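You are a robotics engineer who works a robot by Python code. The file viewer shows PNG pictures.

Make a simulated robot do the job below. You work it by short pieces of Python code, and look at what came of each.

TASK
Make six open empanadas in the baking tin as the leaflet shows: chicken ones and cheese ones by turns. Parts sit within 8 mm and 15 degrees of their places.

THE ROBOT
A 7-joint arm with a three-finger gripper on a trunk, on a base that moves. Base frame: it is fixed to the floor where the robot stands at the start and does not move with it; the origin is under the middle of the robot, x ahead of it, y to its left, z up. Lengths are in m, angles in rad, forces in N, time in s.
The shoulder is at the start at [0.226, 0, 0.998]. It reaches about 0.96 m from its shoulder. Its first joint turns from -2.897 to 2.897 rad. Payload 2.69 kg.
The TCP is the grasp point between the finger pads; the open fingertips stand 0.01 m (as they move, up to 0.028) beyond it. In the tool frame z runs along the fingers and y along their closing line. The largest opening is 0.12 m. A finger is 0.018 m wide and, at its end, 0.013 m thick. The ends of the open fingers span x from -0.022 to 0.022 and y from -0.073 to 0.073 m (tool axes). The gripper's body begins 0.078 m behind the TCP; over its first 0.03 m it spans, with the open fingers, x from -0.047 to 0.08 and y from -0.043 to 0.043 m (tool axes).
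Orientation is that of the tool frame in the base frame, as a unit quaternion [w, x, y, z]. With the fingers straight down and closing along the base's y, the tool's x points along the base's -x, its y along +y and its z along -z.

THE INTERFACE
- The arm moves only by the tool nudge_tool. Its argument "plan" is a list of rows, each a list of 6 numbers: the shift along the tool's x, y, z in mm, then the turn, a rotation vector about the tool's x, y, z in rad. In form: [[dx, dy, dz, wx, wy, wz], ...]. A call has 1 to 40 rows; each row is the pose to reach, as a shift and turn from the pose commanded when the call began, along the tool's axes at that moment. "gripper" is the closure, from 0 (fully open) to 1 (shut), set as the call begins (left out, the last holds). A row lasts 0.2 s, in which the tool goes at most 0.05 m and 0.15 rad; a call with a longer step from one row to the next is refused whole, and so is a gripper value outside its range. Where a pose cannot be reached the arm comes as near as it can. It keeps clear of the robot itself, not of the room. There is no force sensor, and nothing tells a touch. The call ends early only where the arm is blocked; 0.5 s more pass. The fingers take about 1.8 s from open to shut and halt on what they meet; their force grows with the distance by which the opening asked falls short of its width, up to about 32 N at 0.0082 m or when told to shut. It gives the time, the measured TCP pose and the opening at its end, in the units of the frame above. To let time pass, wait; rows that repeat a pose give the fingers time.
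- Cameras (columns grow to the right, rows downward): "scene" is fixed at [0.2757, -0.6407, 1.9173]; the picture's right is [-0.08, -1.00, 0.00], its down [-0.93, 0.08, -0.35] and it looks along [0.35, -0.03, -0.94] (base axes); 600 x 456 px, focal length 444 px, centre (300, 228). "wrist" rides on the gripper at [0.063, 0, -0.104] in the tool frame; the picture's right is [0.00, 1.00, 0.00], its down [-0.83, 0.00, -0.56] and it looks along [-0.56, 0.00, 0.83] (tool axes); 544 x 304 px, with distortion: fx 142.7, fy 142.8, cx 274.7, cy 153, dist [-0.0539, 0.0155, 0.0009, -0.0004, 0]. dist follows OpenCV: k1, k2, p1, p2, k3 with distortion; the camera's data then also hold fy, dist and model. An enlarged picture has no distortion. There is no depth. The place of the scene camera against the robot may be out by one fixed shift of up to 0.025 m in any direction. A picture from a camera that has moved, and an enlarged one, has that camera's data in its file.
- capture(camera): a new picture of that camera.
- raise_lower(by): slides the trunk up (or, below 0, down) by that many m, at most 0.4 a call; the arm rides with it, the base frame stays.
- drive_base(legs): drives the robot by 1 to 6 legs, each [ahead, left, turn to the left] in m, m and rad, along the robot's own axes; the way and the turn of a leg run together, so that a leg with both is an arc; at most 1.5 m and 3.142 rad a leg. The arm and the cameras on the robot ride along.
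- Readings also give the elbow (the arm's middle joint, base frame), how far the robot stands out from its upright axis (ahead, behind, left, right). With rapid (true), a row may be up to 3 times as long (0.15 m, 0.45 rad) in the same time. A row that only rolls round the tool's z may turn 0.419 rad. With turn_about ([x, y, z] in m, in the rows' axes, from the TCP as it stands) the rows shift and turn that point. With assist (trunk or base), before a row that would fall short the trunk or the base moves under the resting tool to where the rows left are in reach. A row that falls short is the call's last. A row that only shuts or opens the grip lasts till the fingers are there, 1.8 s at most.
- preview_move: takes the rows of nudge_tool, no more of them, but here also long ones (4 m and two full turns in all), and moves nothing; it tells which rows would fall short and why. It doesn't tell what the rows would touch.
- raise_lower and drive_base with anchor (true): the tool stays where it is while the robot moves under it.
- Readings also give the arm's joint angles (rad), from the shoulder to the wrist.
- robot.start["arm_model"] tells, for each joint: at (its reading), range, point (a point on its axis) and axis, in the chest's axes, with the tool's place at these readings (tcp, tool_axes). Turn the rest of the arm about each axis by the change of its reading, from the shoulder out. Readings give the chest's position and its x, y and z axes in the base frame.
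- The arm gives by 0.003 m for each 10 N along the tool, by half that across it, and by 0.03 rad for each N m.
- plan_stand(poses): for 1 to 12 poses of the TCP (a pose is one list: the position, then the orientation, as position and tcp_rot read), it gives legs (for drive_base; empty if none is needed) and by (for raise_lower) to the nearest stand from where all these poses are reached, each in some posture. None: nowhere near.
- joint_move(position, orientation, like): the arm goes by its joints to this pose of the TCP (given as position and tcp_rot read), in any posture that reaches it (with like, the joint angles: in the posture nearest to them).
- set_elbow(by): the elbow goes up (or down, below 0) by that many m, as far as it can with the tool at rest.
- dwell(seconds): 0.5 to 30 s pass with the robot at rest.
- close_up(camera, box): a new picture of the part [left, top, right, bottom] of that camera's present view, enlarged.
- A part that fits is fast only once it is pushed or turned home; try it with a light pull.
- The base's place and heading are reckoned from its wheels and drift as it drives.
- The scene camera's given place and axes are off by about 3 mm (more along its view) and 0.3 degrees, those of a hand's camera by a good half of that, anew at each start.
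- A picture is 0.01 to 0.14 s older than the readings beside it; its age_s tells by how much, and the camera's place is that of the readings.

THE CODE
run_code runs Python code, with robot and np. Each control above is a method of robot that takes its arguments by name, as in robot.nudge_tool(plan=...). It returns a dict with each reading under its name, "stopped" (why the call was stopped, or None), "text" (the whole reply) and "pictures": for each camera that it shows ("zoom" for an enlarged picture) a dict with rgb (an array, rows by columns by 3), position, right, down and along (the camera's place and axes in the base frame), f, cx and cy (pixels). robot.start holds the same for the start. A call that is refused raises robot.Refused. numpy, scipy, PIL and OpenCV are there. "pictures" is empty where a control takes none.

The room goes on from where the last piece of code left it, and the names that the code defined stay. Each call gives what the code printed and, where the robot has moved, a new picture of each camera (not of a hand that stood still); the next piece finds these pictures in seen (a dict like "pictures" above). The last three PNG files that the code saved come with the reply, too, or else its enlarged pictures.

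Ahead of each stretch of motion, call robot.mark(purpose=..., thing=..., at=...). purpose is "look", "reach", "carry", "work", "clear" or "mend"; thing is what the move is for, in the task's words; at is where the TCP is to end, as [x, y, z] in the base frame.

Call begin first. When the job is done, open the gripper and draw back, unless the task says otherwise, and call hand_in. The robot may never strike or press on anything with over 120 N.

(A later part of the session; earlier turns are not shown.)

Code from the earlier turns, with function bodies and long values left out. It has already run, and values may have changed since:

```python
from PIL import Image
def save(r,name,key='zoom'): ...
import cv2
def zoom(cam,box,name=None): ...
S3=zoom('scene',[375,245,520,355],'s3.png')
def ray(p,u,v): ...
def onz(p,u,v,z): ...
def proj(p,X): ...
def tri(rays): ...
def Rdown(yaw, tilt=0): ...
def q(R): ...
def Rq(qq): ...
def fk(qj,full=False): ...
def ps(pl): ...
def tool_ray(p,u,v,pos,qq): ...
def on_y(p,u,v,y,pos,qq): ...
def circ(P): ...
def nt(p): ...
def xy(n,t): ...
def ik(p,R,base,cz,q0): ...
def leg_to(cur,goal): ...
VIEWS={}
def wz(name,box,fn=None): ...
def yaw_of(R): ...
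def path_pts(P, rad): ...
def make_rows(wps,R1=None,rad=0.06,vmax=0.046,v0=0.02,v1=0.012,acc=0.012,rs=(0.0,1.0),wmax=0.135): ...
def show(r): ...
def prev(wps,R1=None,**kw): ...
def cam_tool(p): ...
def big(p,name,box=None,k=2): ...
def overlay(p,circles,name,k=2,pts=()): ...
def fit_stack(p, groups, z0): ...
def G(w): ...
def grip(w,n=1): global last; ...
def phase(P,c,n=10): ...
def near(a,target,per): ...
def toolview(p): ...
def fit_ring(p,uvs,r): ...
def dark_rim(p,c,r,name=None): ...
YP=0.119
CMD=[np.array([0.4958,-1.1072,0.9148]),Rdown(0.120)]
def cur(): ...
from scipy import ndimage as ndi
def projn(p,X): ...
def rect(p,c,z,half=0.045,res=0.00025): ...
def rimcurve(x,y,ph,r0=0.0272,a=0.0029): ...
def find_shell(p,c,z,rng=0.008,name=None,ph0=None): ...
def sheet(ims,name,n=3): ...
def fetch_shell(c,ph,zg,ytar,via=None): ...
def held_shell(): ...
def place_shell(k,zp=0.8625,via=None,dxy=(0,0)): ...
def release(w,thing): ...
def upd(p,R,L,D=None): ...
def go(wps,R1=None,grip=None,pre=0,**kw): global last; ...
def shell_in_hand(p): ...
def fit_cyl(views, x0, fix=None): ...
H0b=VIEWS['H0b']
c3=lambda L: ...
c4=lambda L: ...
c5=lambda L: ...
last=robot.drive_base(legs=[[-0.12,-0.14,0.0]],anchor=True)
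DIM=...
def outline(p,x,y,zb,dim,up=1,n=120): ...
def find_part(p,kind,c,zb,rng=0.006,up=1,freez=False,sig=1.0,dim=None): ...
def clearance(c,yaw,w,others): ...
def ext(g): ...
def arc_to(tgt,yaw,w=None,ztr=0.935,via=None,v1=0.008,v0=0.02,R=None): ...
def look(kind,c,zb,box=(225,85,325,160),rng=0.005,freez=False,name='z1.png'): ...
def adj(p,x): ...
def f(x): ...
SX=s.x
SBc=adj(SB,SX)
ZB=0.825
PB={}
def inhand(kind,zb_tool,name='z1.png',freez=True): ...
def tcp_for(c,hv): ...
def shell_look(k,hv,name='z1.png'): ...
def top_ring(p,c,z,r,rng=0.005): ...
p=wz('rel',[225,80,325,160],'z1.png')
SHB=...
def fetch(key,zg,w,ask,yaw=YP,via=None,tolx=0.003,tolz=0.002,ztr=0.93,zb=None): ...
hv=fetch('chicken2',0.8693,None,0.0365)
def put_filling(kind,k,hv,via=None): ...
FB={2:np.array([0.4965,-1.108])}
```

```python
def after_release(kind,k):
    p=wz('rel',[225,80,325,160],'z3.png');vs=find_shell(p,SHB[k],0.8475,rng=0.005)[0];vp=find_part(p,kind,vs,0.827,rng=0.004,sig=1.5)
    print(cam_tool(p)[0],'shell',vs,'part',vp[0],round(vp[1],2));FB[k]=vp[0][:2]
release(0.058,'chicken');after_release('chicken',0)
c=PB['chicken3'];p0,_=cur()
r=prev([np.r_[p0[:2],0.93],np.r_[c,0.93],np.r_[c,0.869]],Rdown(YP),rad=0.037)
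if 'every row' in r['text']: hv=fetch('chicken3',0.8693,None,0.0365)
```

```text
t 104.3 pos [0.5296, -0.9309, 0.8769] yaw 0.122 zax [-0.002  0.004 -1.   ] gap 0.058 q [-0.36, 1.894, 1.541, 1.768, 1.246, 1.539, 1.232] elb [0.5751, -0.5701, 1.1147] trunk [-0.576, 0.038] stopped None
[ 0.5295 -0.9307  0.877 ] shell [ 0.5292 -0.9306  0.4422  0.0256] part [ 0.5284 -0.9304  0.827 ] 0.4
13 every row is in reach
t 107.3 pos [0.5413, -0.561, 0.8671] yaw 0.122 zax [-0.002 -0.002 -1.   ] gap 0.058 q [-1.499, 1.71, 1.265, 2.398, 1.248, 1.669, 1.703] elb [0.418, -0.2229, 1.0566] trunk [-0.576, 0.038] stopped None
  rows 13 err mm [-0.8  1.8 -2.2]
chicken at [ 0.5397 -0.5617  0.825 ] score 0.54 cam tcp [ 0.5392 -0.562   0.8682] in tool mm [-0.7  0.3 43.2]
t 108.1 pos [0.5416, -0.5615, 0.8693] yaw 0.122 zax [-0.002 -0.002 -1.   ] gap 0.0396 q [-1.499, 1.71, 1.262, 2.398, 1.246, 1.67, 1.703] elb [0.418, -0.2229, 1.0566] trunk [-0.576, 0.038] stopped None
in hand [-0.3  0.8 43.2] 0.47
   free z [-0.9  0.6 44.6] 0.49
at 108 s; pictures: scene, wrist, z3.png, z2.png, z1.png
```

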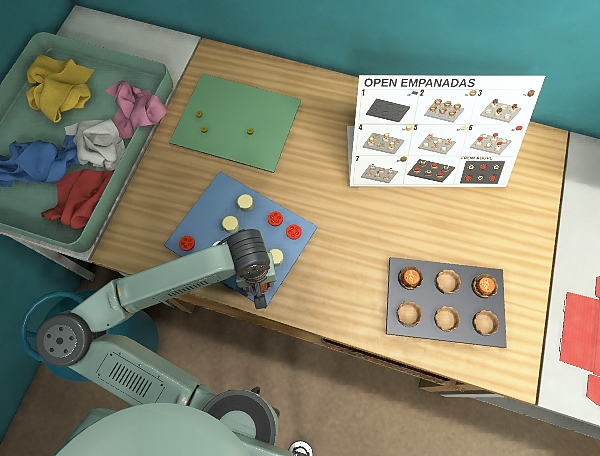

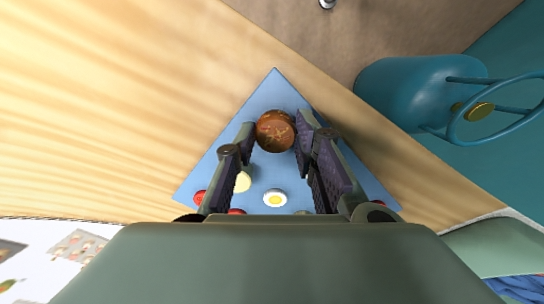

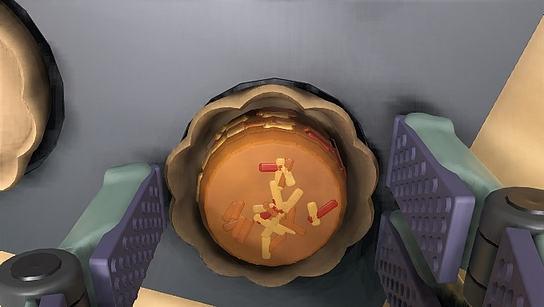

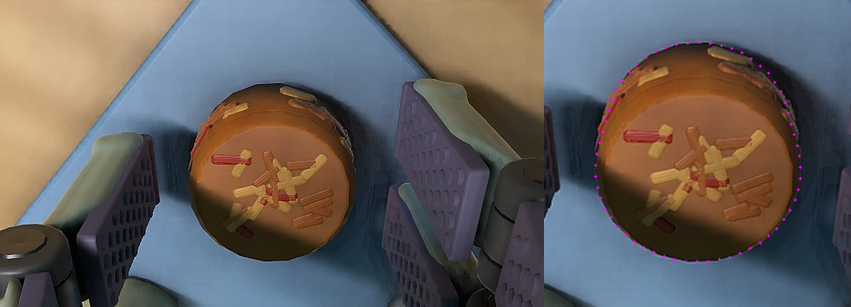

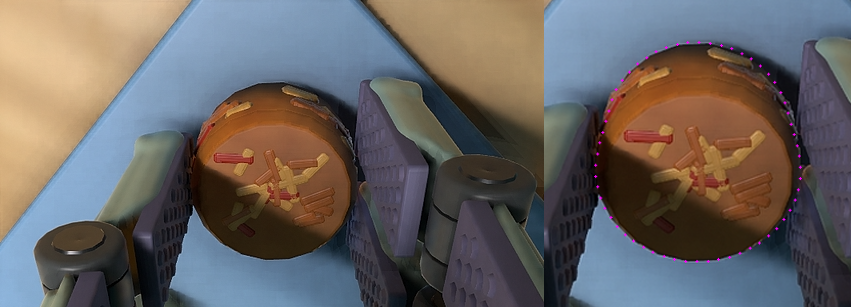

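```python
def find_inner(p,c,z=0.8475,rng=0.003,r0=0.0256,ph=np.radians(25)):
    half=0.045;res=0.00025
    im=rect(p,c,z,half,res);L=np.log(cv2.cvtColor(im,cv2.COLOR_RGB2LAB)[...,0]+15.)
    L=ndi.gaussian_filter(L,1.0)
    def score(x,y,ph):
        f=lambda r:ndi.map_coordinates(L,((np.array(c[:2])-rimcurve(x,y,ph,r0=r)+half)/res).T,order=1)
        return np.mean(np.tanh((f(r0+0.0005)-f(r0-0.0005))/0.1))
    g=np.arange(-rng,rng+1e-9,0.0003)
    b=max((score(c[0]+dx,c[1]+dy,ph+dp),c[0]+dx,c[1]+dy,ph+dp) for dx in g for dy in g for dp in (-0.03,0,0.03))
    out=im.copy()
    for P in rimcurve(*b[1:],r0=r0)[::2]:
        i,j=((np.array(c[:2])-P+half)/res);cv2.circle(out,(int(round(j)),int(round(i))),0,(0,255,255),-1)
    return np.array(b[1:]),b[0],out
print(find_inner(VIEWS['sl'],SHB[0])[:2],find_inner(VIEWS['rel'],SHB[0])[:2])
def shell_look(k,hv,name='z1.png'):
    p=wz('sl',[225,80,325,160]);v,s,im=find_inner(p,SHB[k],rng=0.004)
    a,R=cam_tool(p);obj=a+R@np.r_[hv[:2],a[2]-0.8475];d=v[:2]-obj[:2]
    print('shell',v,round(s,2),'cam tcp',a,'needed shift mm',(d*1000).round(1))
    o=p['rgb'].copy();h=o.shape[0];Image.fromarray(np.hstack([o,cv2.resize(im,(h,h))])).save(name);return d,v
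def put_filling(kind,k,hv,via=None):
    t=tcp_for(SHB[k],hv);robot.mark(purpose='carry',thing=kind,at=[float(t[0]),float(t[1]),0.876])
    arc_to(np.r_[t,0.876],YP,ztr=0.945,v0=0.015,v1=0.006,via=via)
    d,v=shell_look(k,hv,'z2.png')
    if np.abs(d).max()>0.0028: print('NOT RELEASED');return False
    release(0.058,kind);after_release(kind,k);return True
put_filling('chicken',4,hv)
```

```text
(array([ 0.5295, -0.9301,  0.4363]), np.float64(0.6277759500002358)) (array([ 0.5265, -0.9277,  0.4063]), np.float64(0.5006087817744624))
t 111.7 pos [0.4248, -1.0007, 0.8765] yaw 0.122 zax [-0.002 -0.002 -1.   ] gap 0.0396 q [-0.084, 1.843, 1.511, 1.728, 1.292, 1.583, 0.988] elb [0.5562, -0.661, 1.0969] trunk [-0.576, 0.038] stopped None
  rows 16 err mm [-0.3 -0.4  0.5]
shell [ 0.4238 -1.0002  0.4063] 0.46 cam tcp [ 0.4244 -1.0023  0.8774] needed shift mm [-0.7  1.4]
t 112.5 pos [0.4253, -1.0006, 0.8776] yaw 0.122 zax [-0.002 -0.002 -1.   ] gap 0.0582 q [-0.084, 1.845, 1.51, 1.728, 1.29, 1.585, 0.988] elb [0.5562, -0.661, 1.0969] trunk [-0.576, 0.038] stopped None
[ 0.425  -1.0022  0.8787] shell [ 0.424  -1.0003  0.4205  0.0261] part [ 0.4237 -1.0026  0.827 ] 0.41
at 113 s; pictures: scene, wrist, z2.png, z3.png
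```

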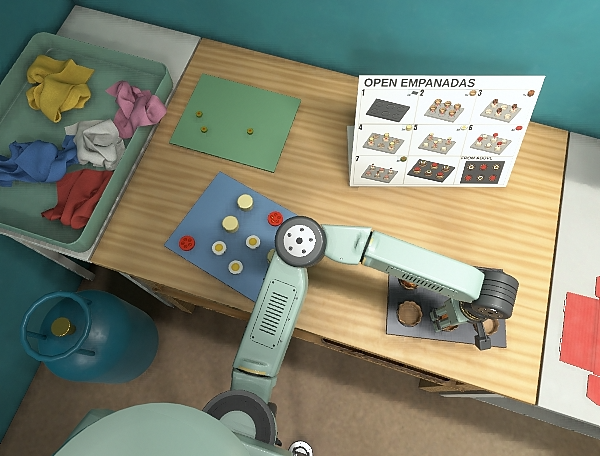

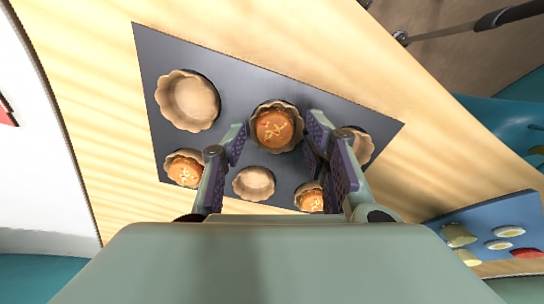

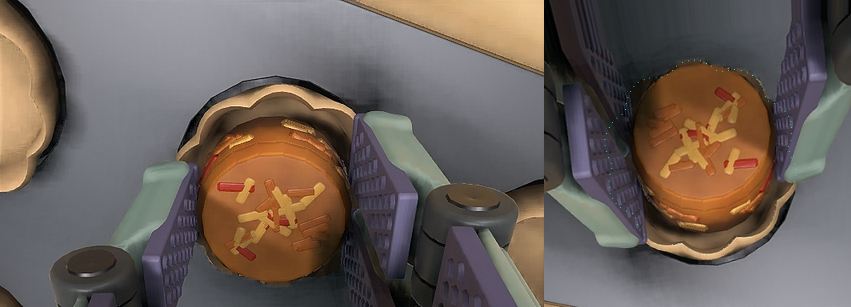

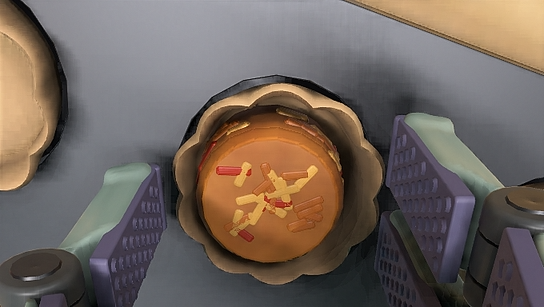

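```python
print(clearance(PB['cheese2'],YP,0.058,[(PB['cheese1'],0.02)]),clearance(PB['cheese1'],YP,0.058,[(PB['cheese2'],0.02)]))
hv=fetch('cheese2',0.8693,None,0.0365)
```

```text
0.0231345415023753 0.010145487254361037
t 116.5 pos [0.7047, -0.4938, 0.8724] yaw 0.120 zax [-0.002 -0.    -1.   ] gap 0.0582 q [-1.407, 1.728, 1.41, 1.871, 1.37, 1.676, 2.154] elb [0.4502, -0.2422, 1.0604] trunk [-0.576, 0.038] stopped None
  rows 18 err mm [0.3 0.2 3.1]
cheese at [ 0.7039 -0.4926  0.825 ] score 0.52 cam tcp [ 0.7045 -0.4941  0.8715] in tool mm [ 0.3  1.7 46.5]
NOT GRIPPED: off [0.0004 0.0015 0.0465] 0.0024173940023727303
at 116 s; pictures: scene, wrist, z2.png
```

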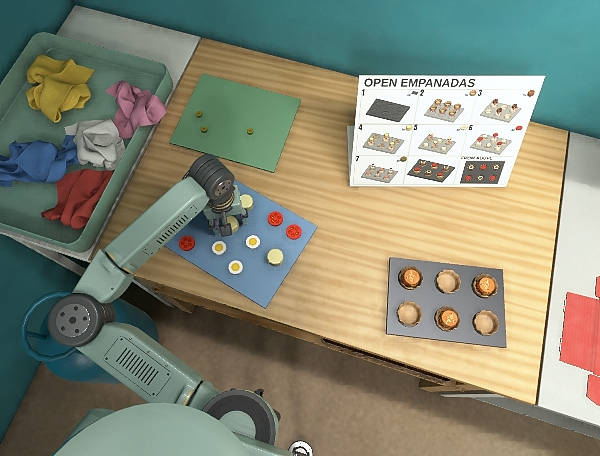

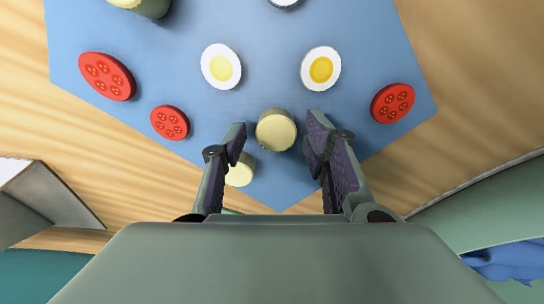

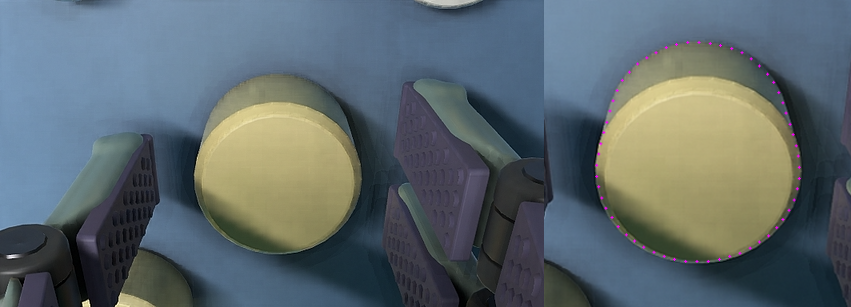

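```python
EG=wz('EG',[185,35,355,100]);TM=wz('TM',[65,40,200,150]);TM1=wz('TM1',[355,70,430,135])
grip(0.0365);hv=inhand('cheese',0.0465)
put_filling('cheese',1,hv)
```

```text
t 117.2 pos [0.7047, -0.4938, 0.8724] yaw 0.120 zax [-0.002 -0.    -1.   ] gap 0.0391 q [-1.407, 1.728, 1.412, 1.871, 1.37, 1.676, 2.154] elb [0.4502, -0.2422, 1.0604] trunk [-0.576, 0.038] stopped None
in hand [ 0.4  0.8 46.5] 0.47
   free z [ 1.1  0.8 44.8] 0.53
t 121.1 pos [0.515, -1.0192, 0.8767] yaw 0.122 zax [-0.002 -0.    -1.   ] gap 0.0391 q [-0.094, 1.874, 1.602, 1.496, 1.264, 1.564, 1.246] elb [0.5553, -0.6597, 1.1058] trunk [-0.576, 0.038] stopped None
  rows 18 err mm [0.5 0.6 0.7]
shell [ 0.5137 -1.02    0.4363] 0.58 cam tcp [ 0.5141 -1.02    0.8777] needed shift mm [ 0.1 -0.7]
t 121.9 pos [0.515, -1.0188, 0.8767] yaw 0.122 zax [-0.002 -0.    -1.   ] gap 0.0574 q [-0.096, 1.874, 1.6, 1.497, 1.264, 1.562, 1.246] elb [0.5544, -0.6589, 1.1041] trunk [-0.576, 0.038] stopped None
[ 0.5142 -1.0198  0.8776] shell [ 0.5131 -1.0198  0.4285  0.0263] part [ 0.5126 -1.0188  0.827 ] 0.56
at 122 s; pictures: scene, wrist, z1.png, z2.png, z3.png
```

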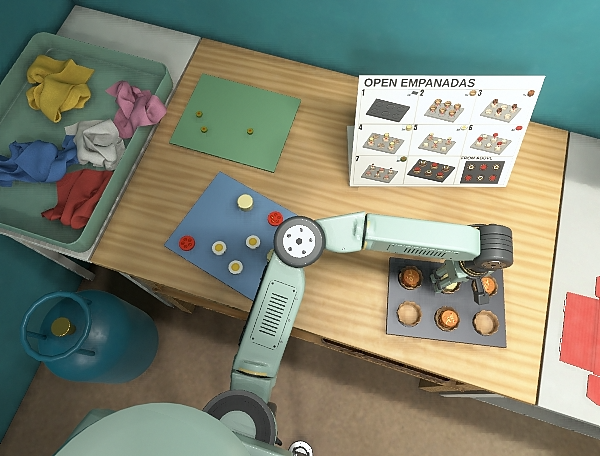

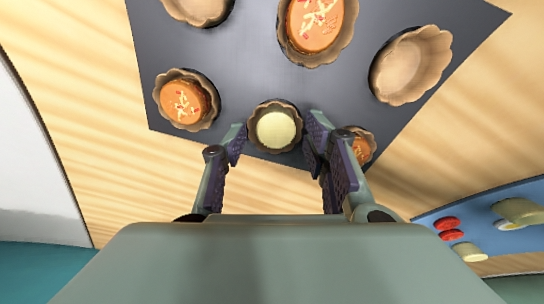

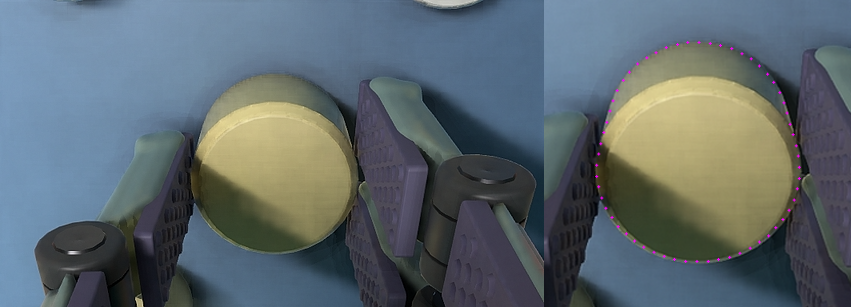

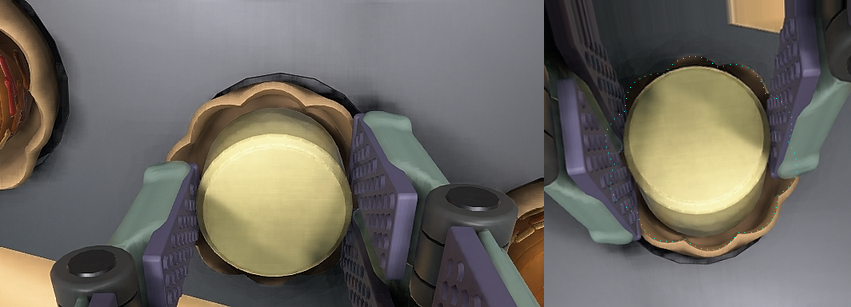

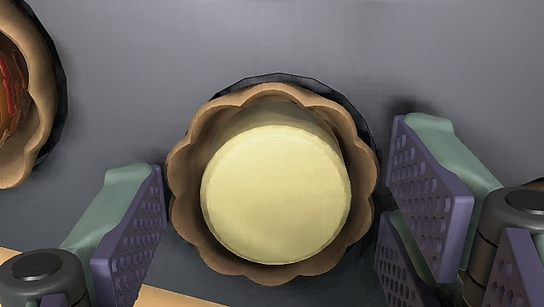

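```python
hv=fetch('cheese1',0.8693,None,0.0365,tolz=0.003)
if hv is not None: put_filling('cheese',5,hv)
```

```text
t 125.7 pos [0.761, -0.5347, 0.8682] yaw 0.120 zax [-0.002 -0.    -1.   ] gap 0.0574 q [-1.211, 1.726, 1.447, 1.66, 1.401, 1.681, 2.175] elb [0.4987, -0.2876, 1.0614] trunk [-0.576, 0.038] stopped None
  rows 17 err mm [-0.7 -0.7 -1.1]
cheese at [ 0.7597 -0.5334  0.825 ] score 0.62 cam tcp [ 0.7599 -0.5359  0.8675] in tool mm [-0.3  2.4 42.5]
t 126.9 pos [0.761, -0.5348, 0.8684] yaw 0.120 zax [-0.002 -0.    -1.   ] gap 0.0398 q [-1.213, 1.726, 1.445, 1.66, 1.401, 1.681, 2.175] elb [0.4987, -0.2876, 1.0614] trunk [-0.576, 0.038] stopped None
in hand [-0.   1.  42.5] 0.55
   free z [ 0.1  1.  42.2] 0.56
t 131.4 pos [0.4085, -1.0901, 0.8769] yaw 0.122 zax [-0.002  0.002 -1.   ] gap 0.0398 q [0.182, 1.866, 1.625, 1.388, 1.269, 1.573, 1.08] elb [0.5087, -0.7415, 1.1017] trunk [-0.576, 0.038] stopped None
  rows 21 err mm [-0.7 -0.1  0.9]
shell [ 0.4094 -1.0897  0.4363] 0.39 cam tcp [ 0.4093 -1.0909  0.8772] needed shift mm [0.3 0.3]
t 132.2 pos [0.4086, -1.0901, 0.8768] yaw 0.122 zax [-0.002 -0.    -1.   ] gap 0.0576 q [0.18, 1.866, 1.625, 1.389, 1.269, 1.573, 1.08] elb [0.507, -0.7405, 1.1005] trunk [-0.576, 0.038] stopped None
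[ 0.4093 -1.0909  0.8771] shell [ 0.409  -1.0893  0.4441  0.0257] part [ 0.409  -1.0902  0.827 ] 0.56
at 132 s; pictures: scene, wrist, z1.png, z2.png, z3.png
```

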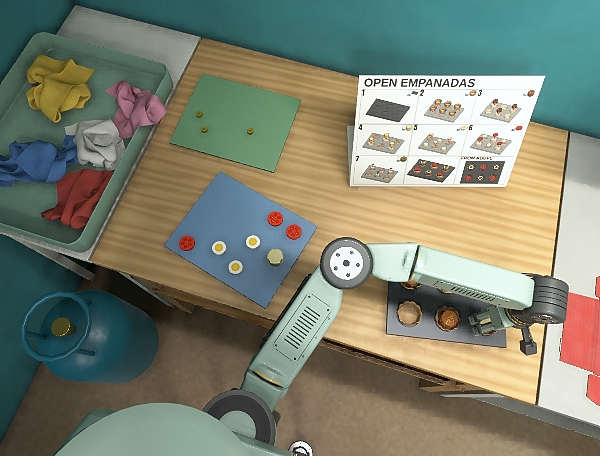

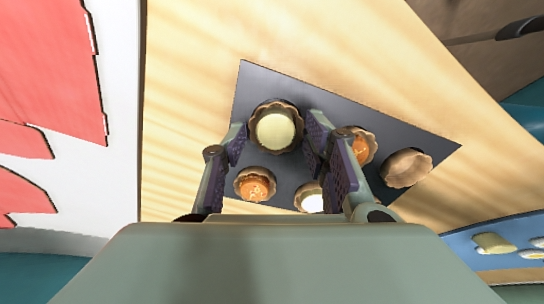

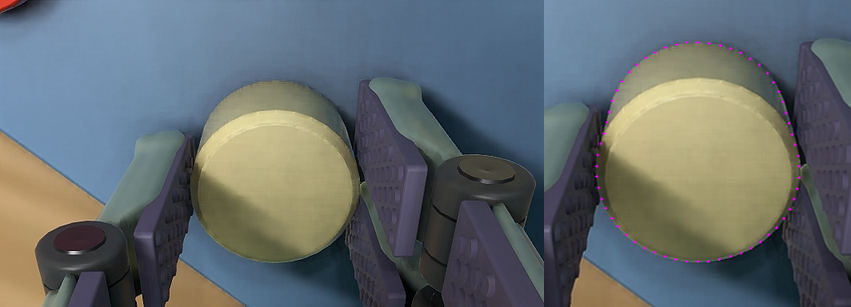

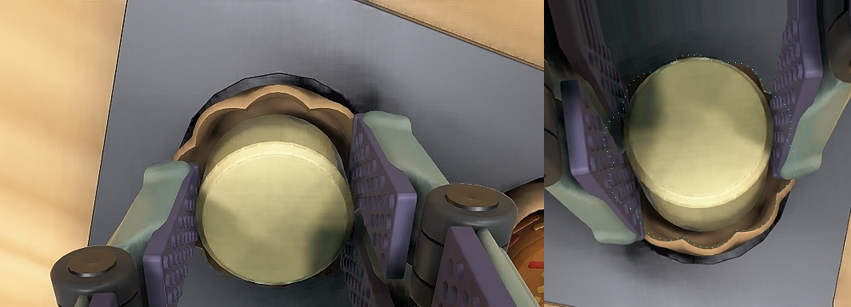

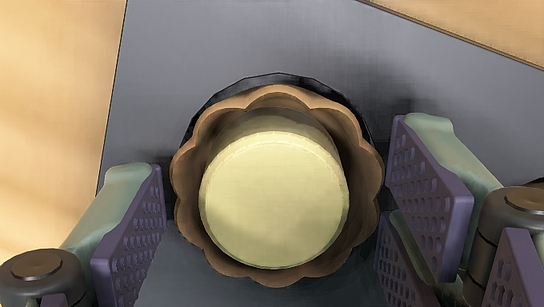

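```python
hv=fetch('cheese3',0.870,None,0.0365,tolz=0.003)
if hv is not None: put_filling('cheese',3,hv)
```

```text
t 136.0 pos [0.6081, -0.6025, 0.8685] yaw 0.122 zax [-0.002 -0.    -1.   ] gap 0.0576 q [-1.3, 1.733, 1.346, 2.18, 1.306, 1.658, 1.731] elb [0.4732, -0.2674, 1.0657] trunk [-0.576, 0.038] stopped None
  rows 17 err mm [ 0.9  0.2 -1.5]
cheese at [ 0.6072 -0.6017  0.825 ] score 0.53 cam tcp [ 0.6076 -0.6028  0.8692] in tool mm [ 0.1  1.1 44.2]
t 136.7 pos [0.6078, -0.6028, 0.8685] yaw 0.122 zax [-0.002 -0.    -1.   ] gap 0.0392 q [-1.3, 1.735, 1.344, 2.18, 1.306, 1.66, 1.731] elb [0.4732, -0.2674, 1.0657] trunk [-0.576, 0.038] stopped None
in hand [ 0.3  1.  44.2] 0.51
   free z [ 0.6  1.  43.4] 0.52
t 139.9 pos [0.4465, -0.9129, 0.8766] yaw 0.122 zax [-0.002 -0.    -1.   ] gap 0.0392 q [-0.349, 1.878, 1.468, 1.986, 1.248, 1.538, 0.993] elb [0.5764, -0.5728, 1.1115] trunk [-0.576, 0.038] stopped None
  rows 14 err mm [1.1 0.  0.6]
shell [ 0.4483 -0.9139  0.4063] 0.36 cam tcp [ 0.4461 -0.9135  0.8769] needed shift mm [ 2.7 -1.2]
t 140.6 pos [0.4455, -0.9121, 0.8745] yaw 0.122 zax [-0.002 -0.    -1.   ] gap 0.0577 q [-0.349, 1.878, 1.47, 1.988, 1.25, 1.536, 0.991] elb [0.5764, -0.5728, 1.1115] trunk [-0.576, 0.038] stopped None
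[ 0.4455 -0.9135  0.8758] shell [ 0.4419 -0.9102  0.4235  0.0257] part [ 0.444  -0.9109  0.827 ] 0.52
at 141 s; pictures: scene, wrist, z1.png, z2.png, z3.png
```

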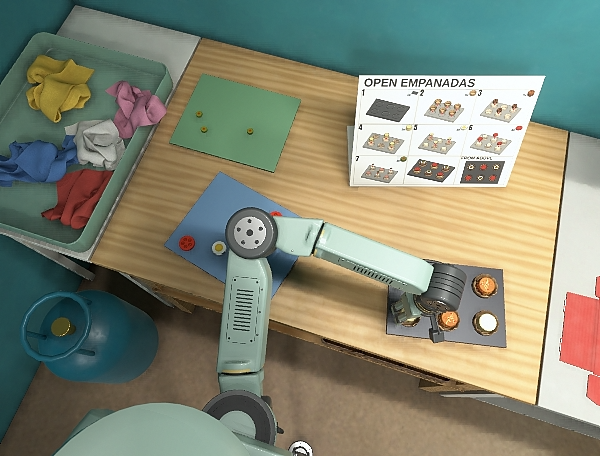

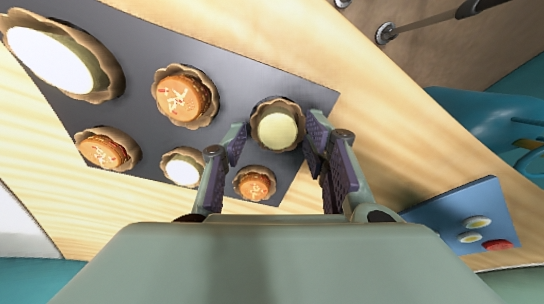

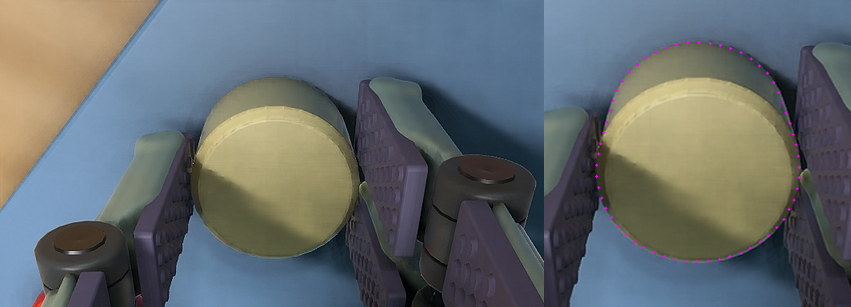

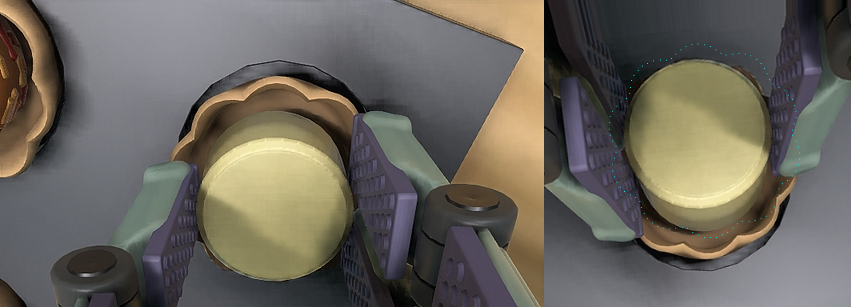

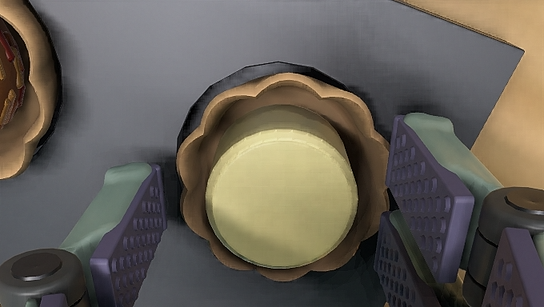

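```python
t=toolview(VIEWS['held'])
for (uv,y) in [((190,134),-0.0196+0.0006),((362,81),0.0196+0.0006)]:
    o,d=ray(t,*uv);print(o+d*(y-o[1])/d[1])
ims=[]
for h in (0.006,0.007,0.008,0.009,0.010):
    o=[]
    for p,k in ((EG,'egg1'),(EG,'egg2'),(SBc,'egg1'),(TM,'tomato2'),(TM,'tomato3'),(TM1,'tomato1'),(H0b,'tomato1')):
        kind=k[:-1];dim=(DIM[kind][0],h,DIM[kind][2]);v,s,im=find_part(p,kind,PB[k],ZB,rng=0.004,dim=dim);o.append(round(float(s),2))
        if h==0.008: ims.append(im);print(k,v,PB[k])
    print(h,o)
sheet(ims,'z1.png',4);big(EG,'z2.png');big(TM,'z3.png')
```

```text
[ 0.0119 -0.019   0.025 ]
[0.0249 0.0202 0.0234]
0.006 [0.32, 0.41, 0.64, 0.73, 0.64, 0.53, 0.5]
0.007 [0.37, 0.46, 0.65, 0.73, 0.66, 0.58, 0.7]
egg1 [ 0.6445 -0.4602  0.825 ] [ 0.6453 -0.4615]
egg2 [ 0.6543 -0.5489  0.825 ] [ 0.6543 -0.5472]
egg1 [ 0.6471 -0.4615  0.825 ] [ 0.6453 -0.4615]
tomato2 [ 0.7145 -0.6091  0.825 ] [ 0.7136 -0.6078]
tomato3 [ 0.6745 -0.6552  0.825 ] [ 0.674  -0.6527]
tomato1 [ 0.6637 -0.377   0.825 ] [ 0.6646 -0.3799]
tomato1 [ 0.662  -0.3791  0.825 ] [ 0.6646 -0.3799]
0.008 [0.41, 0.45, 0.65, 0.77, 0.7, 0.64, 0.79]
0.009 [0.45, 0.42, 0.65, 0.78, 0.74, 0.71, 0.8]
0.01 [0.5, 0.43, 0.64, 0.75, 0.71, 0.71, 0.71]
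at 141 s; pictures: z1.png, z2.png, z3.png
```

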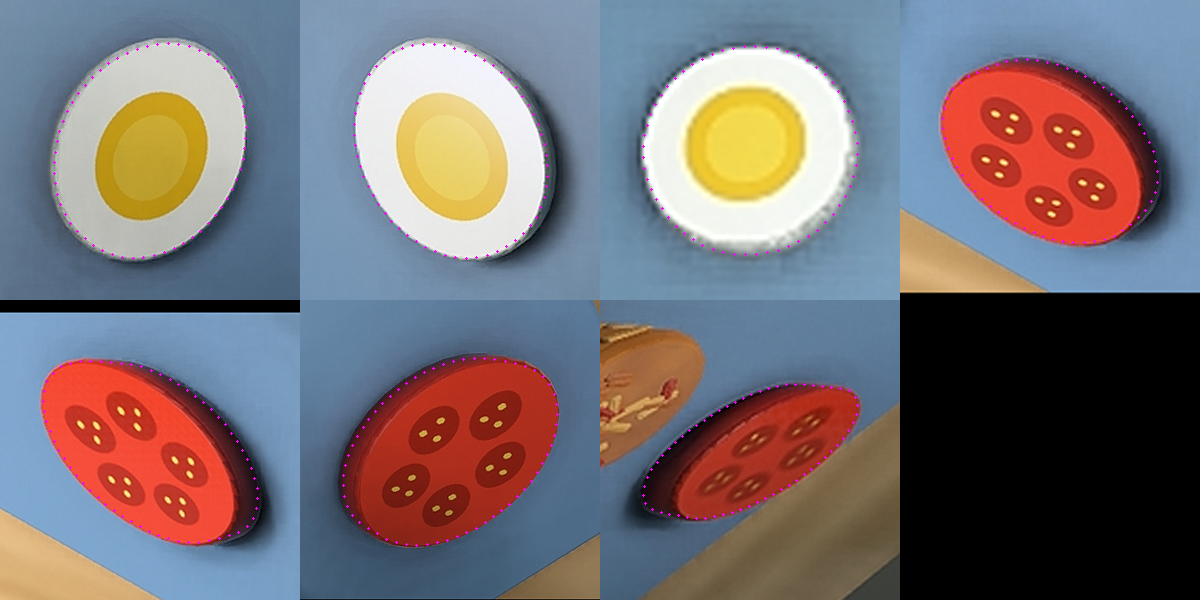

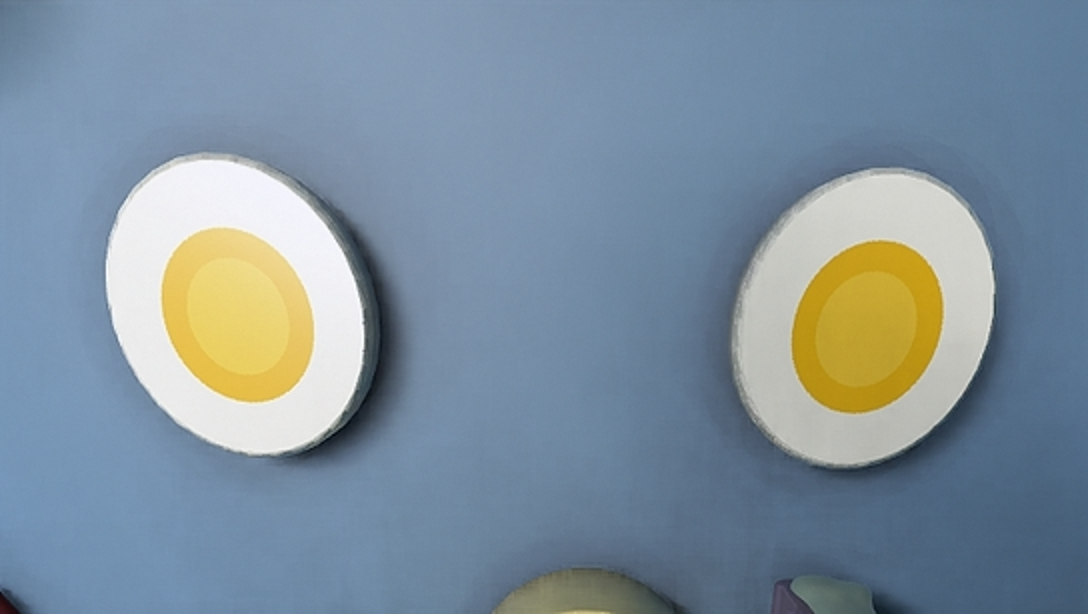

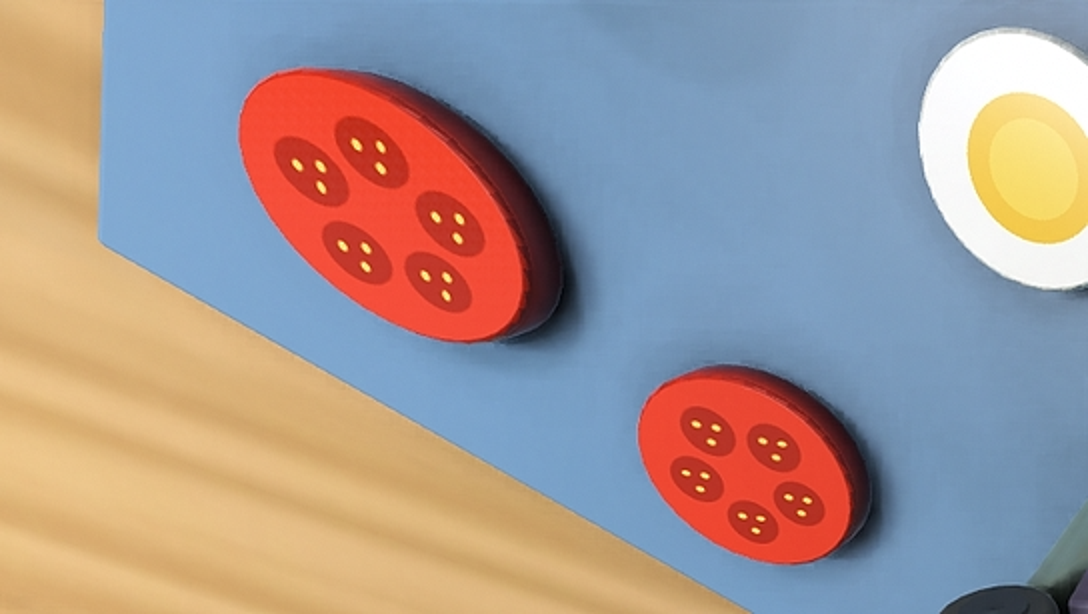

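```python
DIM.update(egg=(0.018,0.008,0.001),tomato=(0.0198,0.008,0.0008))
PB['egg1']=np.array([0.645,-0.461]);PB['egg2']=np.array([0.6545,-0.548]);PB['tomato2']=np.array([0.714,-0.6085]);PB['tomato3']=np.array([0.6745,-0.654]);PB['tomato1']=np.array([0.6642,-0.379])
def reach_slice(key,zg,w,yaw=YP,via=None,zb=None,ztr=0.925):
    kind=key[:-1];zb=zb or ZB;c=PB[key];t=c-(Rdown(yaw)@[0.0005,0.001,0])[:2]+[0.0005,0]
    robot.mark(purpose='reach',thing=kind,at=[float(t[0]),float(t[1]),zg])
    arc_to(np.r_[t,zg],yaw,w=w,via=via,ztr=ztr,v1=0.005)
    v,a,p=look(kind,c,zb,box=(225,90,325,165),name='z2.png');v2=find_part(p,kind,v,zb,rng=0.0007,freez=True,sig=1.5)[0]
    d=CMD[1].T@(v-a);zm=0.5*(a[2]-0.0005+last['position'][2]);print('z by readings %.4f, by size %.4f'%(zm,a[2]-v2[2]+zb))
    return d,zm,a
d,zm,a=reach_slice('egg1',0.8542,0.054)
```

```text
t 144.1 pos [0.6466, -0.4621, 0.8548] yaw 0.122 zax [-0.002 -0.    -1.   ] gap 0.0538 q [-1.59, 1.686, 1.388, 2.073, 1.379, 1.676, 2.136] elb [0.3928, -0.2078, 1.0434] trunk [-0.576, 0.038] stopped None
  rows 16 err mm [ 0.5 -0.2  0.6]
egg at [ 0.6459 -0.4608  0.825 ] score 0.5 cam tcp [ 0.6455 -0.4618  0.856 ] in tool mm [-0.7  1.  31. ]
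z by readings 0.8552, by size 0.8570
at 144 s; pictures: scene, wrist, z2.png
```

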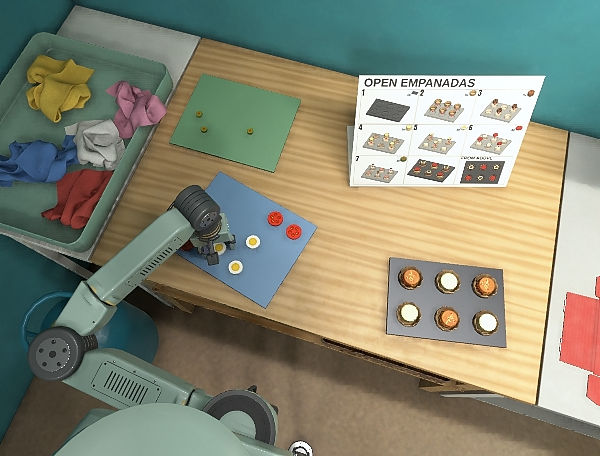

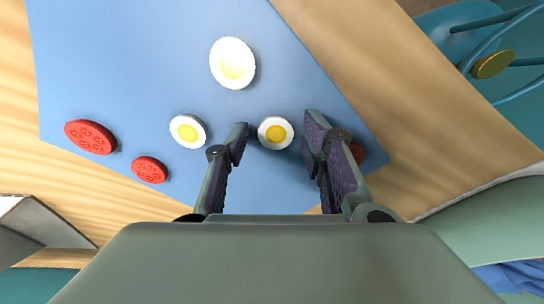

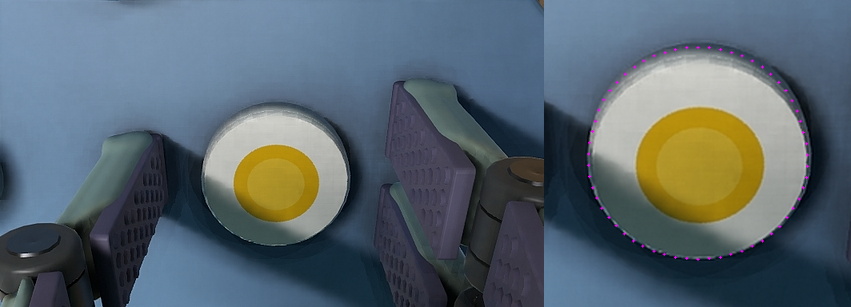

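```python
grip(0.0325);hv=inhand('egg',0.031)
ST3=adj(zoom('scene',[385,255,510,350],'z3.png'),SX)
S3c=adj(S3,SX);WS={}
for k,(u,v) in enumerate([(143,139),(295,156),(448,173),(139,290),(295,308),(452,326)]):
    c=onz(S3c,u,v,0.833);WS[k]=top_ring(S3c,c,0.833,0.029,rng=0.002)[0][:2]
ims=[]
for k in range(6):
    vs,s,im=find_shell(ST3,WS[k],0.8475,rng=0.004);kind='chicken' if k%2==0 else 'cheese'
    vp,s2,im2=find_part(ST3,kind,vs,0.8475,rng=0.004,dim=(0.020,0.006,0.0018));ims.append(im2)
    print(k,'well',WS[k],'shell off',((vs[:2]-WS[k])*1000).round(1),'filling off',((vp[:2]-WS[k])*1000).round(1),round(s,2),round(s2,2))
sheet(ims,'z2.png')
```

```text
t 145.1 pos [0.6455, -0.462, 0.8553] yaw 0.122 zax [ 0.  0. -1.] gap 0.0359 q [-1.59, 1.686, 1.386, 2.073, 1.379, 1.676, 2.135] elb [0.3892, -0.2091, 1.0474] trunk [-0.576, 0.038] stopped None
in hand [ 0.2  0.9 31. ] 0.42
   free z [ 0.7  0.8 30.1] 0.44
0 well [ 0.5299 -0.9266] shell off [-1.1 -1. ] filling off [-2.  -0.4] 0.65 0.57
1 well [ 0.5126 -1.0145] shell off [-0.1 -1.8] filling off [-0.8 -1.4] 0.68 0.61
2 well [ 0.4953 -1.1024] shell off [ 0.1 -1. ] filling off [-1. -1.] 0.68 0.55
3 well [ 0.4419 -0.9092] shell off [0.4 2.1] filling off [2.5 0.7] 0.64 0.67
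4 well [ 0.4247 -0.9972] shell off [-0.7  0.4] filling off [-1.3 -1. ] 0.68 0.59
5 well [ 0.4074 -1.0851] shell off [ 0.3 -0.3] filling off [ 0.6 -1.7] 0.7 0.6
at 145 s; pictures: scene, wrist, z1.png, z3.png, z2.png
```

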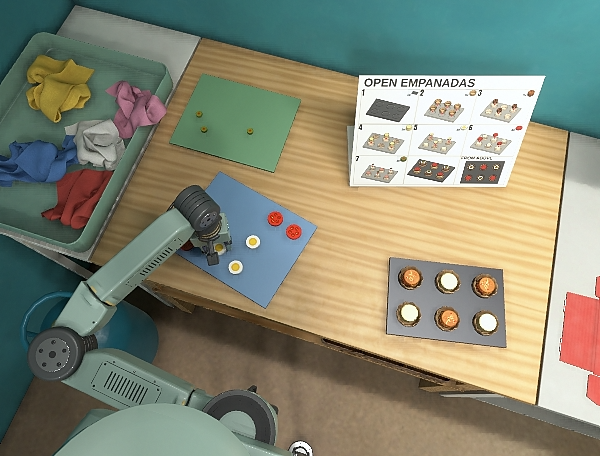

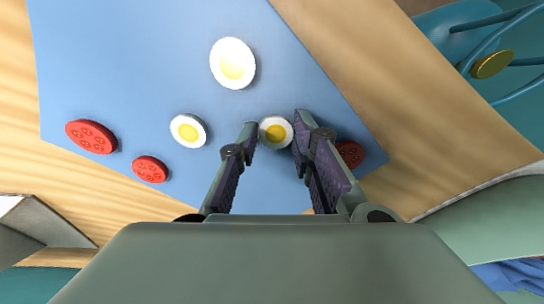

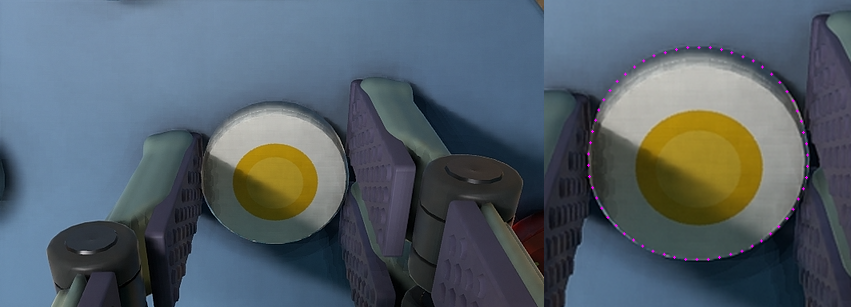

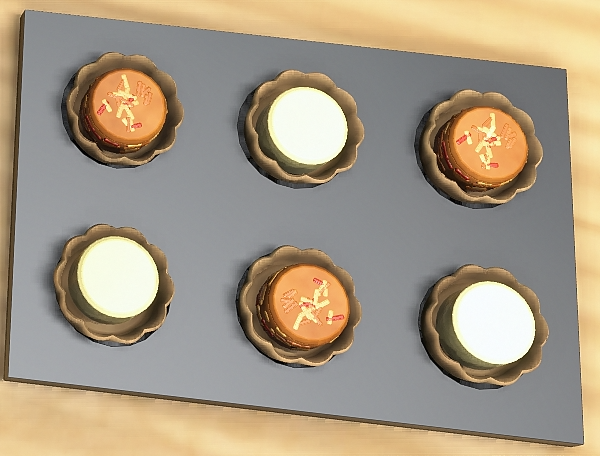

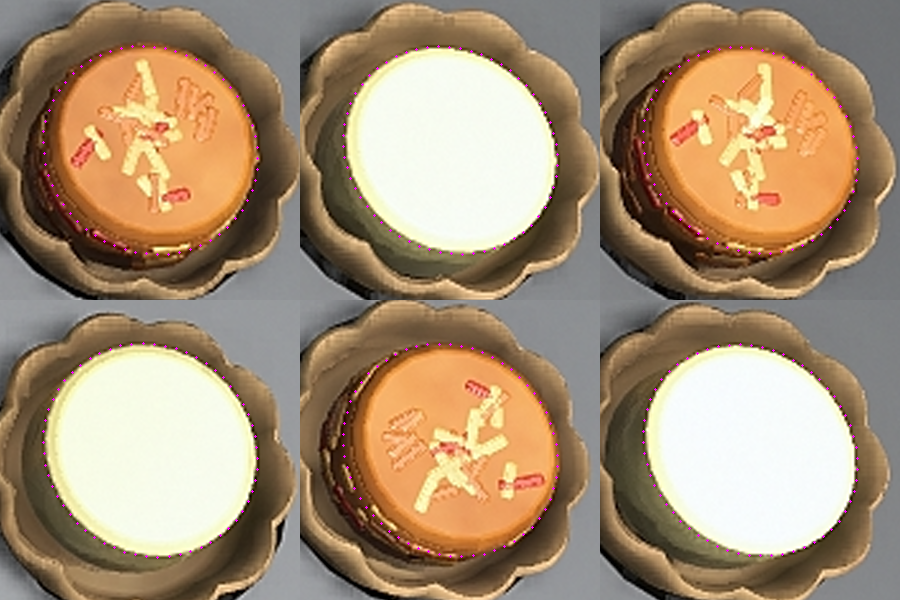

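```python
FOFF={0:(-2,-.4),1:(-.8,-1.4),2:(-1,-1),3:(2.5,.7),4:(-1.3,-1),5:(.6,-1.7)}
TB={k:FB[k]-0.0005*np.array(FOFF[k]) for k in range(6)};print(TB)
def put_slice(kind,k,hv,ztop,yaw=YP,via=None):
    R=Rdown(yaw);t=TB[k]-(R@np.r_[hv[:2],0])[:2]+[0.0005,0.0008];z=ztop+hv[2]+0.0005
    robot.mark(purpose='carry',thing=kind,at=[float(t[0]),float(t[1]),float(z)])
    arc_to(np.r_[t,z],yaw,ztr=0.935,v0=0.012,v1=0.005,via=via)
    h=inhand(kind,hv[2],name='z2.png',freez=False);p=wz('sl',[225,80,325,160],'z1.png');a,R=cam_tool(p)
    v,s,_=find_shell(p,SHB[k],0.8475,rng=0.004);obj=a+R@h
    print('cam tcp',a,'part',obj,'shell',v,round(s,2),'part-shell mm',((obj[:2]-v[:2])*1000).round(1))
put_slice('egg',2,np.array([0.0003,0.0009,0.0305]),0.8535)
```

```text
{0: array([ 0.5294, -0.9302]), 1: array([ 0.513 , -1.0181]), 2: array([ 0.497 , -1.1075]), 3: array([ 0.4427, -0.9112]), 4: array([ 0.4243, -1.0021]), 5: array([ 0.4087, -1.0893])}
t 149.8 pos [0.4963, -1.1071, 0.8838] yaw 0.122 zax [ 0.  0. -1.] gap 0.0359 q [0.192, 1.829, 1.632, 1.129, 1.311, 1.628, 1.321] elb [0.5078, -0.7486, 1.0909] trunk [-0.576, 0.038] stopped None
  rows 21 err mm [-1.6  0.5 -0.7]
in hand [ 0.3  1.  30.5] 0.64
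cam tcp [ 0.495  -1.1076  0.884 ] part [ 0.4945 -1.1068  0.8535] shell [ 0.4947 -1.1041  0.5418  0.027 ] 0.27 part-shell mm [-0.2 -2.7]
at 150 s; pictures: scene, wrist, z2.png, z1.png
```

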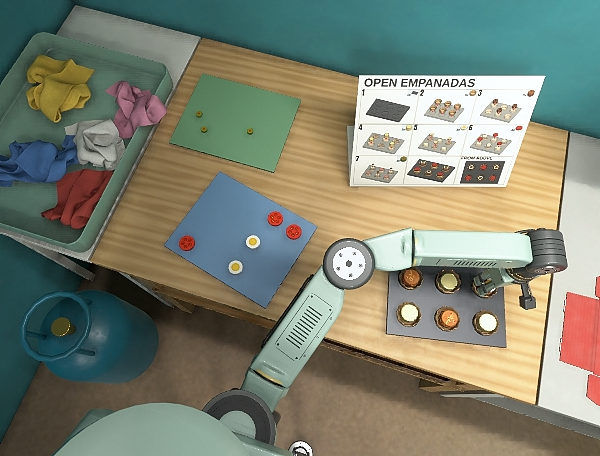

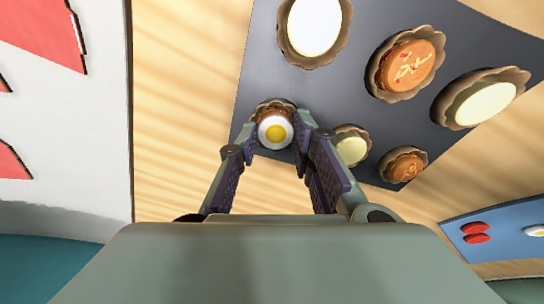

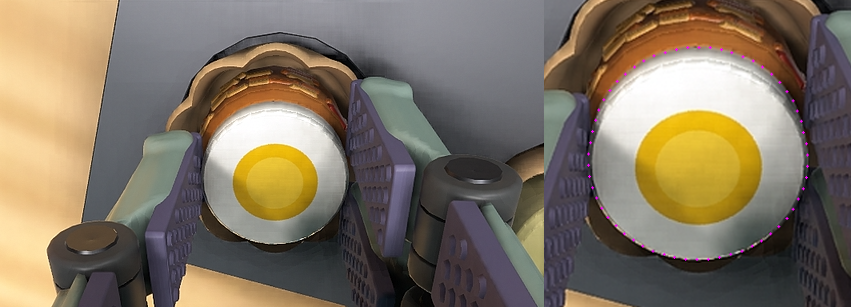

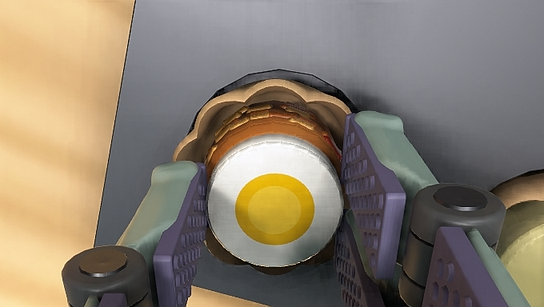

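```python
def after_slice(kind,k,zb):
    p=wz('rel',[225,80,325,160],'z3.png');vs,s,_=find_shell(p,SHB[k],0.8475,rng=0.005);vp=find_part(p,kind,vs,zb,rng=0.005,sig=1.5)
    print(cam_tool(p)[0],'shell',vs,round(s,2),'part',vp[0],round(vp[1],2),'off',((vp[0][:2]-vs[:2])*1000).round(1))
release(0.054,'egg');after_slice('egg',2,0.853)
d,zm,a=reach_slice('egg2',0.8542,None)
```

```text
t 150.5 pos [0.4963, -1.1071, 0.8838] yaw 0.122 zax [ 0.  0. -1.] gap 0.0535 q [0.192, 1.829, 1.63, 1.129, 1.311, 1.628, 1.319] elb [0.5078, -0.7486, 1.0909] trunk [-0.576, 0.038] stopped None
[ 0.495  -1.1075  0.884 ] shell [ 0.495  -1.1064  0.4492  0.0258] 0.62 part [ 0.494  -1.1069  0.853 ] 0.73 off [-1.  -0.5]
t 154.5 pos [0.6546, -0.5481, 0.856] yaw 0.122 zax [ 0.  0. -1.] gap 0.0535 q [-1.379, 1.717, 1.408, 2.058, 1.365, 1.644, 1.941] elb [0.454, -0.2462, 1.0577] trunk [-0.576, 0.038] stopped None
  rows 18 err mm [-1.   0.8  1.8]
egg at [ 0.6557 -0.5475  0.825 ] score 0.5 cam tcp [ 0.6557 -0.5496  0.8563] in tool mm [-0.3  2.1 31.3]
z by readings 0.8559, by size 0.8571
at 155 s; pictures: scene, wrist, z3.png, z2.png
```

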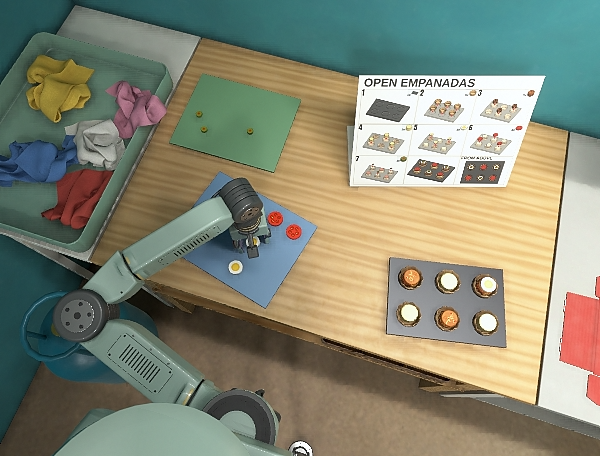

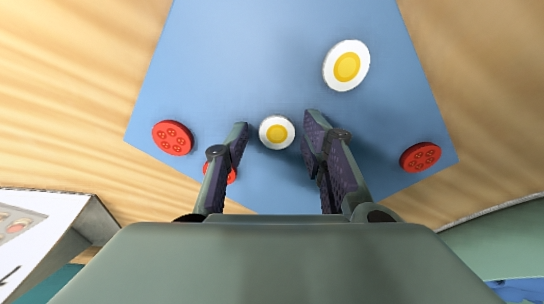

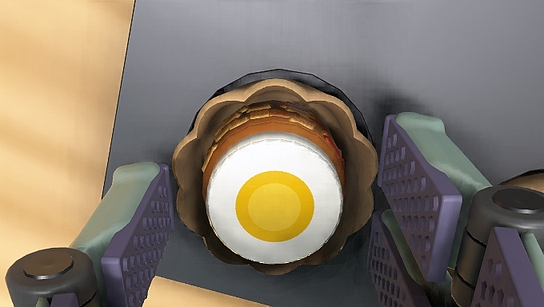

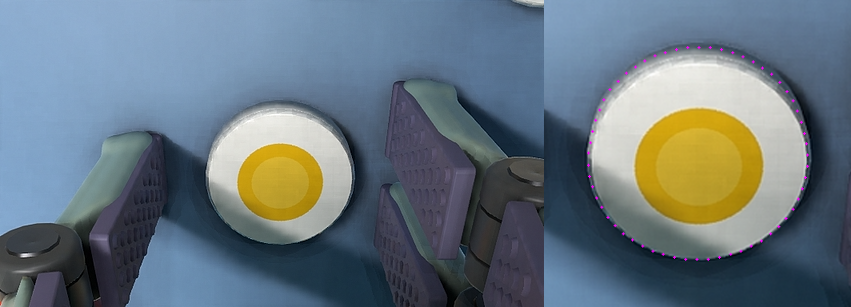

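```python
grip(0.0325);hv=inhand('egg',0.031,freez=False)
if last['finger_gap']>0.034: put_slice('egg',0,hv,0.853)
```

```text
t 155.7 pos [0.6557, -0.5487, 0.8561] yaw 0.122 zax [ 0.  0. -1.] gap 0.0355 q [-1.379, 1.717, 1.407, 2.058, 1.363, 1.646, 1.943] elb [0.4559, -0.2477, 1.0576] trunk [-0.576, 0.038] stopped None
in hand [ 0.7  0.9 31. ] 0.44
t 159.2 pos [0.5309, -0.9308, 0.8833] yaw 0.122 zax [ 0.  0. -1.] gap 0.0355 q [-0.358, 1.885, 1.52, 1.759, 1.253, 1.56, 1.232] elb [0.5734, -0.575, 1.1126] trunk [-0.576, 0.038] stopped None
  rows 15 err mm [ 0.2 -0.6 -1.2]
in hand [ 0.8  0.9 31. ] 0.65
cam tcp [ 0.53   -0.9319  0.8848] part [ 0.529  -0.9311  0.8538] shell [ 0.5291 -0.9303  0.4514  0.0258] 0.42 part-shell mm [-0.  -0.8]
at 159 s; pictures: scene, wrist, z2.png, z1.png
```

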